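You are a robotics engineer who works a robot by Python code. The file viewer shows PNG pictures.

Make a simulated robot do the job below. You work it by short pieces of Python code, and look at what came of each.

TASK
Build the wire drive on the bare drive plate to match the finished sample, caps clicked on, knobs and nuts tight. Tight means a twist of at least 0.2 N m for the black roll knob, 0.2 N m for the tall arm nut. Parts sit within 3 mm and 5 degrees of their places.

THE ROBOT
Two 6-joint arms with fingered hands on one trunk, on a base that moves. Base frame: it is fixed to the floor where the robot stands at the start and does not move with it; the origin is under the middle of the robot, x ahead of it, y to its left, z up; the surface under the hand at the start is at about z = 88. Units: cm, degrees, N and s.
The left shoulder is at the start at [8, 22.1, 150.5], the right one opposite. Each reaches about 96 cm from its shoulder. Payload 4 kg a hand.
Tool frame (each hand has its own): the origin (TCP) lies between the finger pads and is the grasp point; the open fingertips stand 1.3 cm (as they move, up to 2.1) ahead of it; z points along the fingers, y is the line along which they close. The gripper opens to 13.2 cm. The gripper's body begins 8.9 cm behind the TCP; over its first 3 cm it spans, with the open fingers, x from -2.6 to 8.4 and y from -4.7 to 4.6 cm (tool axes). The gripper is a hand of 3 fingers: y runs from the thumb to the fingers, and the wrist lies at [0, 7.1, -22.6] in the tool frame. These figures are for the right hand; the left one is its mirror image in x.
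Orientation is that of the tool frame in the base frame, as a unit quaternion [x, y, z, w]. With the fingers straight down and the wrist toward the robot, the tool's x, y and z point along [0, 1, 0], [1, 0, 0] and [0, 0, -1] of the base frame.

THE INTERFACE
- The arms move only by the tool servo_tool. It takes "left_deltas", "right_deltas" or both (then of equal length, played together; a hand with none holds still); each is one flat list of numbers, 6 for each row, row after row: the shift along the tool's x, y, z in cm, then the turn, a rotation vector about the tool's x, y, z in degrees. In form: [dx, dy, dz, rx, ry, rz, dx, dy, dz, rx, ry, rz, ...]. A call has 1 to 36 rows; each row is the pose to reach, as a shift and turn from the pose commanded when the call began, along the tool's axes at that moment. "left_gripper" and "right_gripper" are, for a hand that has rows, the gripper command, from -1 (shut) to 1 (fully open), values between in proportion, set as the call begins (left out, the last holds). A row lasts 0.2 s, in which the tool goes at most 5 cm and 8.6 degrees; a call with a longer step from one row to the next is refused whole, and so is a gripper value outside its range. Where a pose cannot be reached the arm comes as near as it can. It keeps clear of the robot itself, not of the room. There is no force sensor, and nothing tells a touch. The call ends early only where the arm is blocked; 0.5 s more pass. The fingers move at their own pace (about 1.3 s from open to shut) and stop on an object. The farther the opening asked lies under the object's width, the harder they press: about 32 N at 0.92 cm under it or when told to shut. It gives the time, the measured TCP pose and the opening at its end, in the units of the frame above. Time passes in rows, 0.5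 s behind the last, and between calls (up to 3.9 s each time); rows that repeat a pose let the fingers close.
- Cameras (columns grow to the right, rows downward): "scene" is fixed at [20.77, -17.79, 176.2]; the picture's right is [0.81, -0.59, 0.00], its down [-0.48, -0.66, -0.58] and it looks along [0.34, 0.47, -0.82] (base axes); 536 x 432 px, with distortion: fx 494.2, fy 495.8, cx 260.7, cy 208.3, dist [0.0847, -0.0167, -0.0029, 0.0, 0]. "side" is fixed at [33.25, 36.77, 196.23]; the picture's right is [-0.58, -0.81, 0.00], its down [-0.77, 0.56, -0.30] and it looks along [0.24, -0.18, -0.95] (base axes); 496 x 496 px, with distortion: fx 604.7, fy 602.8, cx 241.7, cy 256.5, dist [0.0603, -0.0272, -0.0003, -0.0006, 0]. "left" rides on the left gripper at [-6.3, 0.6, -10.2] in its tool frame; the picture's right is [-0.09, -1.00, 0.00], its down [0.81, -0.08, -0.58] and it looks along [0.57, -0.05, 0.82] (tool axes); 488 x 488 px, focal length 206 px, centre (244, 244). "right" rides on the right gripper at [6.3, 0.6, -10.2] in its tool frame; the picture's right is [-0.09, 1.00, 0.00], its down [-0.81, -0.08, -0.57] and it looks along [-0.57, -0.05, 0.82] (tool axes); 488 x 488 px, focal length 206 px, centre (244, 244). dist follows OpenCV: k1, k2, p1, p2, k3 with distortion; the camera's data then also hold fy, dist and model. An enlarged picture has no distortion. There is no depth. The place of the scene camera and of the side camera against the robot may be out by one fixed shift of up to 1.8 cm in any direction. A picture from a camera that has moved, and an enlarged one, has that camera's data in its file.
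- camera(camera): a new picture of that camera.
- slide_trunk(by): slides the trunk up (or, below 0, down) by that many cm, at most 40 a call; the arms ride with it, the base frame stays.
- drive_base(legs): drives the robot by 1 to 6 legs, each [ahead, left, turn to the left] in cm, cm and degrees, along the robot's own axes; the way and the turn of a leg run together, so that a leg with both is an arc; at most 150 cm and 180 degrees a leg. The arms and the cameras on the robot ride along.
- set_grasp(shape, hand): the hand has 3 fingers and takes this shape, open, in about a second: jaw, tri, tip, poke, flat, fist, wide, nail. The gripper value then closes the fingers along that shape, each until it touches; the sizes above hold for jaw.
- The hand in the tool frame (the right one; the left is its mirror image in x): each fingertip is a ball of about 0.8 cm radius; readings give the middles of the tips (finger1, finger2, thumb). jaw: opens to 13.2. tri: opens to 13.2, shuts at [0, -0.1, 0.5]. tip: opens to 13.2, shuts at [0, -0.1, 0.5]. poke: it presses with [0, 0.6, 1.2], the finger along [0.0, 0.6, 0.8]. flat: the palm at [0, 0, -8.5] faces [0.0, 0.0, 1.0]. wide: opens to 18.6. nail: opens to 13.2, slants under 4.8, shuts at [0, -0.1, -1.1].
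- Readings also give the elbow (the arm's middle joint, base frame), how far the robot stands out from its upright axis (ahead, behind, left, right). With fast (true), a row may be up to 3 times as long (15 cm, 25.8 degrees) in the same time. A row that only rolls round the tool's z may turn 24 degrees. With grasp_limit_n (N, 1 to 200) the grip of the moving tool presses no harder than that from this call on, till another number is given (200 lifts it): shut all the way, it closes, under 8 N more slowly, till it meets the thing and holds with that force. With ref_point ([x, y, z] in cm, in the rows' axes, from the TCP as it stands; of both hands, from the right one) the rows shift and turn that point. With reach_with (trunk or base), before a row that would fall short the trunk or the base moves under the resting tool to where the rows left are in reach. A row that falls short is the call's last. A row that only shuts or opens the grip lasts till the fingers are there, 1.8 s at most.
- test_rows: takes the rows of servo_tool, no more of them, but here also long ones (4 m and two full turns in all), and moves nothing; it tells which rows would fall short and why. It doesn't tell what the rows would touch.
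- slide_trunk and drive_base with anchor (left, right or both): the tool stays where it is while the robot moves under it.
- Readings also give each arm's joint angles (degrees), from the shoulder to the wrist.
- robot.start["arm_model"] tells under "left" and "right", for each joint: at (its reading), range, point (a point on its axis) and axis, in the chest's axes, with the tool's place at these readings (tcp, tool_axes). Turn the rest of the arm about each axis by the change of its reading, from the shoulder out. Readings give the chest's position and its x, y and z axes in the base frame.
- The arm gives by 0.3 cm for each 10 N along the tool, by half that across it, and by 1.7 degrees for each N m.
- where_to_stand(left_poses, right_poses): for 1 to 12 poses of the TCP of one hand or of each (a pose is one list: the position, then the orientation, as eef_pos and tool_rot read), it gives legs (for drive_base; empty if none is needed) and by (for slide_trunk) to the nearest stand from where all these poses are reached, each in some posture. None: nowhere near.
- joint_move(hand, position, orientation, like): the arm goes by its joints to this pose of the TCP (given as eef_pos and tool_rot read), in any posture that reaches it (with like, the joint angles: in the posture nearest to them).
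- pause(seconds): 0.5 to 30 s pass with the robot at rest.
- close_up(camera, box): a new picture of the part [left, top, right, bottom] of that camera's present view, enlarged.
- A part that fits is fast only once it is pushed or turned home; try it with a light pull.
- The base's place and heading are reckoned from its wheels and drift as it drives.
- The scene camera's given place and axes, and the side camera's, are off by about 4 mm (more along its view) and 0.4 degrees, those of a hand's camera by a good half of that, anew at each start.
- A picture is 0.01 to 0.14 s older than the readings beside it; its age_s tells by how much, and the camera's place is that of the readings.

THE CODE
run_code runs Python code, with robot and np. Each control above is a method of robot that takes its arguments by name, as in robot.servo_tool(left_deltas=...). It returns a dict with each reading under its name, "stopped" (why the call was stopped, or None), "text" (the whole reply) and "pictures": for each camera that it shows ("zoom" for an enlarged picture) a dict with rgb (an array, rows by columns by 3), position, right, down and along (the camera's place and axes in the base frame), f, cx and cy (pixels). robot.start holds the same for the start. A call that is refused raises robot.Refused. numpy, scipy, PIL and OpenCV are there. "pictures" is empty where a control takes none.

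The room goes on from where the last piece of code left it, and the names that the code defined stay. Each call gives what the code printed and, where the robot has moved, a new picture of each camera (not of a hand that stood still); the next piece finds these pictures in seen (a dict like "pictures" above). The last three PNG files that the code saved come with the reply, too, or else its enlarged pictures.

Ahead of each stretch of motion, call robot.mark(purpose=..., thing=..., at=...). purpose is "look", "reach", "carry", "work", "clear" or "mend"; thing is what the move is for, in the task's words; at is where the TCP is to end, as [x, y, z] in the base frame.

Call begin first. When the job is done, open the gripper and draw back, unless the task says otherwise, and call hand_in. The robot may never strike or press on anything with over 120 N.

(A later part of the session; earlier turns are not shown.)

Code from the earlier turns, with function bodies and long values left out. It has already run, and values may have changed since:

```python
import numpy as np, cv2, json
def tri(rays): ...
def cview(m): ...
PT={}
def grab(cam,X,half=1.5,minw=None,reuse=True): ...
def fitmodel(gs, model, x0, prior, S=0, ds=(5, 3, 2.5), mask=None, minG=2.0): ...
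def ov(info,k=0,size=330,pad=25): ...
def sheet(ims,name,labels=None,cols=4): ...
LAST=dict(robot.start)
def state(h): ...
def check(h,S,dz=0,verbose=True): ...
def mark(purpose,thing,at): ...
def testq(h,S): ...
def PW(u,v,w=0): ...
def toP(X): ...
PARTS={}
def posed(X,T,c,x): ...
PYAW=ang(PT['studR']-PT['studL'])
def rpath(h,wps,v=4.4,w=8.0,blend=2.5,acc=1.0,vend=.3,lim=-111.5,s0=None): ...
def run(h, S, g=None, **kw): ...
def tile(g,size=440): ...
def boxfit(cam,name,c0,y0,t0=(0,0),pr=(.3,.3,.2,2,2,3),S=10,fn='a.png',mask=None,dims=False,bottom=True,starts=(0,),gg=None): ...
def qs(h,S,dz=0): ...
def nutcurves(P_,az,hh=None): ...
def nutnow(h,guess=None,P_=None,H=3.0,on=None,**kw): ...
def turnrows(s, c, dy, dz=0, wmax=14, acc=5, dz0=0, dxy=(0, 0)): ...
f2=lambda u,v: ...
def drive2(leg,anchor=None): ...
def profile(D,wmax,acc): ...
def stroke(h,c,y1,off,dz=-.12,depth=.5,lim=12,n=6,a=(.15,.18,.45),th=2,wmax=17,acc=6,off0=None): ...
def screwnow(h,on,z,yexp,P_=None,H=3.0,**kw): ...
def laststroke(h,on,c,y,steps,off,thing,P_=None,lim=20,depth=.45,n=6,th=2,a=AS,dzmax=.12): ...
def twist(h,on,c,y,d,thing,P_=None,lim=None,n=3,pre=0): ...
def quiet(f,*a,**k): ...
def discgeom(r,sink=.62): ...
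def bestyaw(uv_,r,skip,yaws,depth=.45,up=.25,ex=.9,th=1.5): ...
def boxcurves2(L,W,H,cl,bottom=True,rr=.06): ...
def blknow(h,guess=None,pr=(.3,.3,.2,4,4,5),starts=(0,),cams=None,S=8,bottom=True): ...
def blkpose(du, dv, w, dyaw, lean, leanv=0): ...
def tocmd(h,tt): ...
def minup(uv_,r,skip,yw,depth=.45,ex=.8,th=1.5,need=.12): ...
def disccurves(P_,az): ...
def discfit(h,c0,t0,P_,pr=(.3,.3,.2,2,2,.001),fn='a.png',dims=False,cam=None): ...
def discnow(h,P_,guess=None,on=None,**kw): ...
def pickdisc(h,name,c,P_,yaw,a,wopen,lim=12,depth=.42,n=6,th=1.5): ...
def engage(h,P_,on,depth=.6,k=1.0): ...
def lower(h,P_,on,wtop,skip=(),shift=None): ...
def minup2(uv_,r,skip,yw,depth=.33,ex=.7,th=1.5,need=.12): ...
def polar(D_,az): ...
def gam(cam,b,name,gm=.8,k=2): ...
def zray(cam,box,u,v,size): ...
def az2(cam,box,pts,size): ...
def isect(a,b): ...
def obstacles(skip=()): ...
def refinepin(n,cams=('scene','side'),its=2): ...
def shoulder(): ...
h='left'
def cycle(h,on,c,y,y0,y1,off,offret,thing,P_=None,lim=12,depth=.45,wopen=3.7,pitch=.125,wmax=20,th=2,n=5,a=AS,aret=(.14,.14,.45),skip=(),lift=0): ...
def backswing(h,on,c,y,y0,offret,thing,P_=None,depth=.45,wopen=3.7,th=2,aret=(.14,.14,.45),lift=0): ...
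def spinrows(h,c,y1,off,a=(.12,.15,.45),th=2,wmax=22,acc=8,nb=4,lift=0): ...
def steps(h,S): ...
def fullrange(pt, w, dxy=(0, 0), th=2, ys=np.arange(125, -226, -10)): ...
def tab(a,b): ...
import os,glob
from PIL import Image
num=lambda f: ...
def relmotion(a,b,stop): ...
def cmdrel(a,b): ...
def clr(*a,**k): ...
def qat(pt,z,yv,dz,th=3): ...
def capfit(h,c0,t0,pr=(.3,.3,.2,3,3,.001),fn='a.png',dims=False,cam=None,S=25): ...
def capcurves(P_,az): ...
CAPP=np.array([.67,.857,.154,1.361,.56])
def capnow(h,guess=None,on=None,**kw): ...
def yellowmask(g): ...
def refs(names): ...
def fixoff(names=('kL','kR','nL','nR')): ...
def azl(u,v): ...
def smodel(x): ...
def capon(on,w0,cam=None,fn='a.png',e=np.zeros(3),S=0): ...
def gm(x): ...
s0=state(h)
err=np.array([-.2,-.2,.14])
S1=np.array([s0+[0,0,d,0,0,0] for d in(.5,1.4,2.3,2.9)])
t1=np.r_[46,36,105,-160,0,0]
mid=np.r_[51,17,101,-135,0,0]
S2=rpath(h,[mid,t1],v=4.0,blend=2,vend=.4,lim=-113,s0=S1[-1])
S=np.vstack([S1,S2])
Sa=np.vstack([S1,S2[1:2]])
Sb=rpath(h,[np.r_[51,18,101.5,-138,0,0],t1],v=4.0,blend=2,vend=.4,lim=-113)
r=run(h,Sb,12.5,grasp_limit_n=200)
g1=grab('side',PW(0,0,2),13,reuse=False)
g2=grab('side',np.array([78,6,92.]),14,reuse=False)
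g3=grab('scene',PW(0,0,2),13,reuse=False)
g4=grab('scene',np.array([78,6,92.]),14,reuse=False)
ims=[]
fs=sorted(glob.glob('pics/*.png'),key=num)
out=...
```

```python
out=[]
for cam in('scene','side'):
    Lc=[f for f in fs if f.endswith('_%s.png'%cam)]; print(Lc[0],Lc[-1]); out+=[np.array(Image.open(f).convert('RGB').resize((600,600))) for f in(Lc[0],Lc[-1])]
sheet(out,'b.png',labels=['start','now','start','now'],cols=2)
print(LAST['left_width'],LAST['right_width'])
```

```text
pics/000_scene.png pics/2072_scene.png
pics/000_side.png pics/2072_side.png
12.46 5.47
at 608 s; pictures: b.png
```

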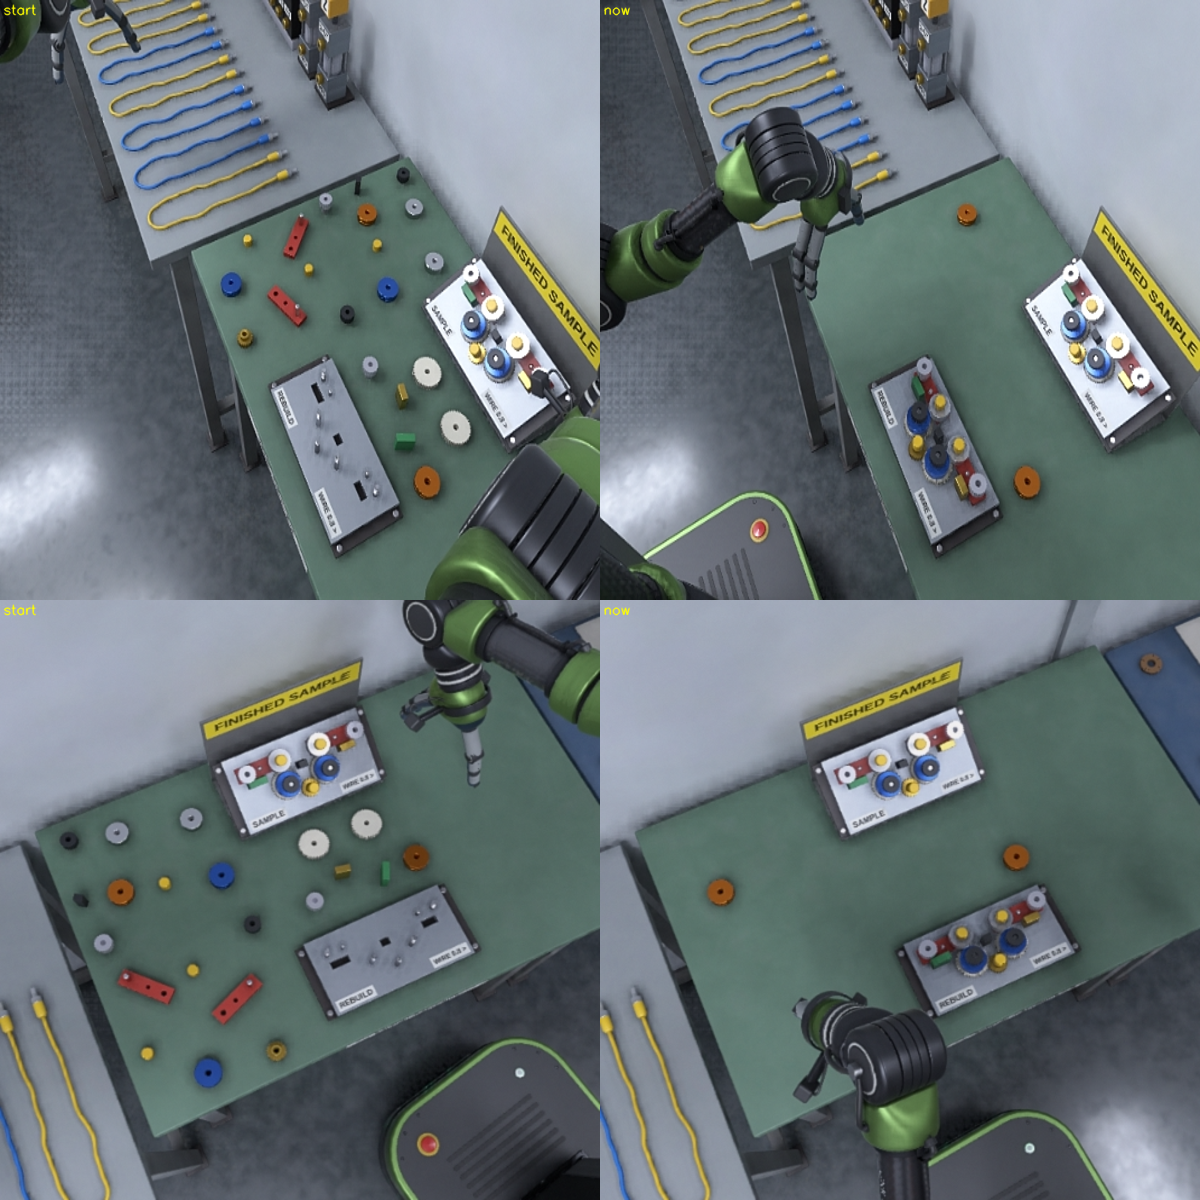

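Request:
hand_in()

```text
Handed in.
```

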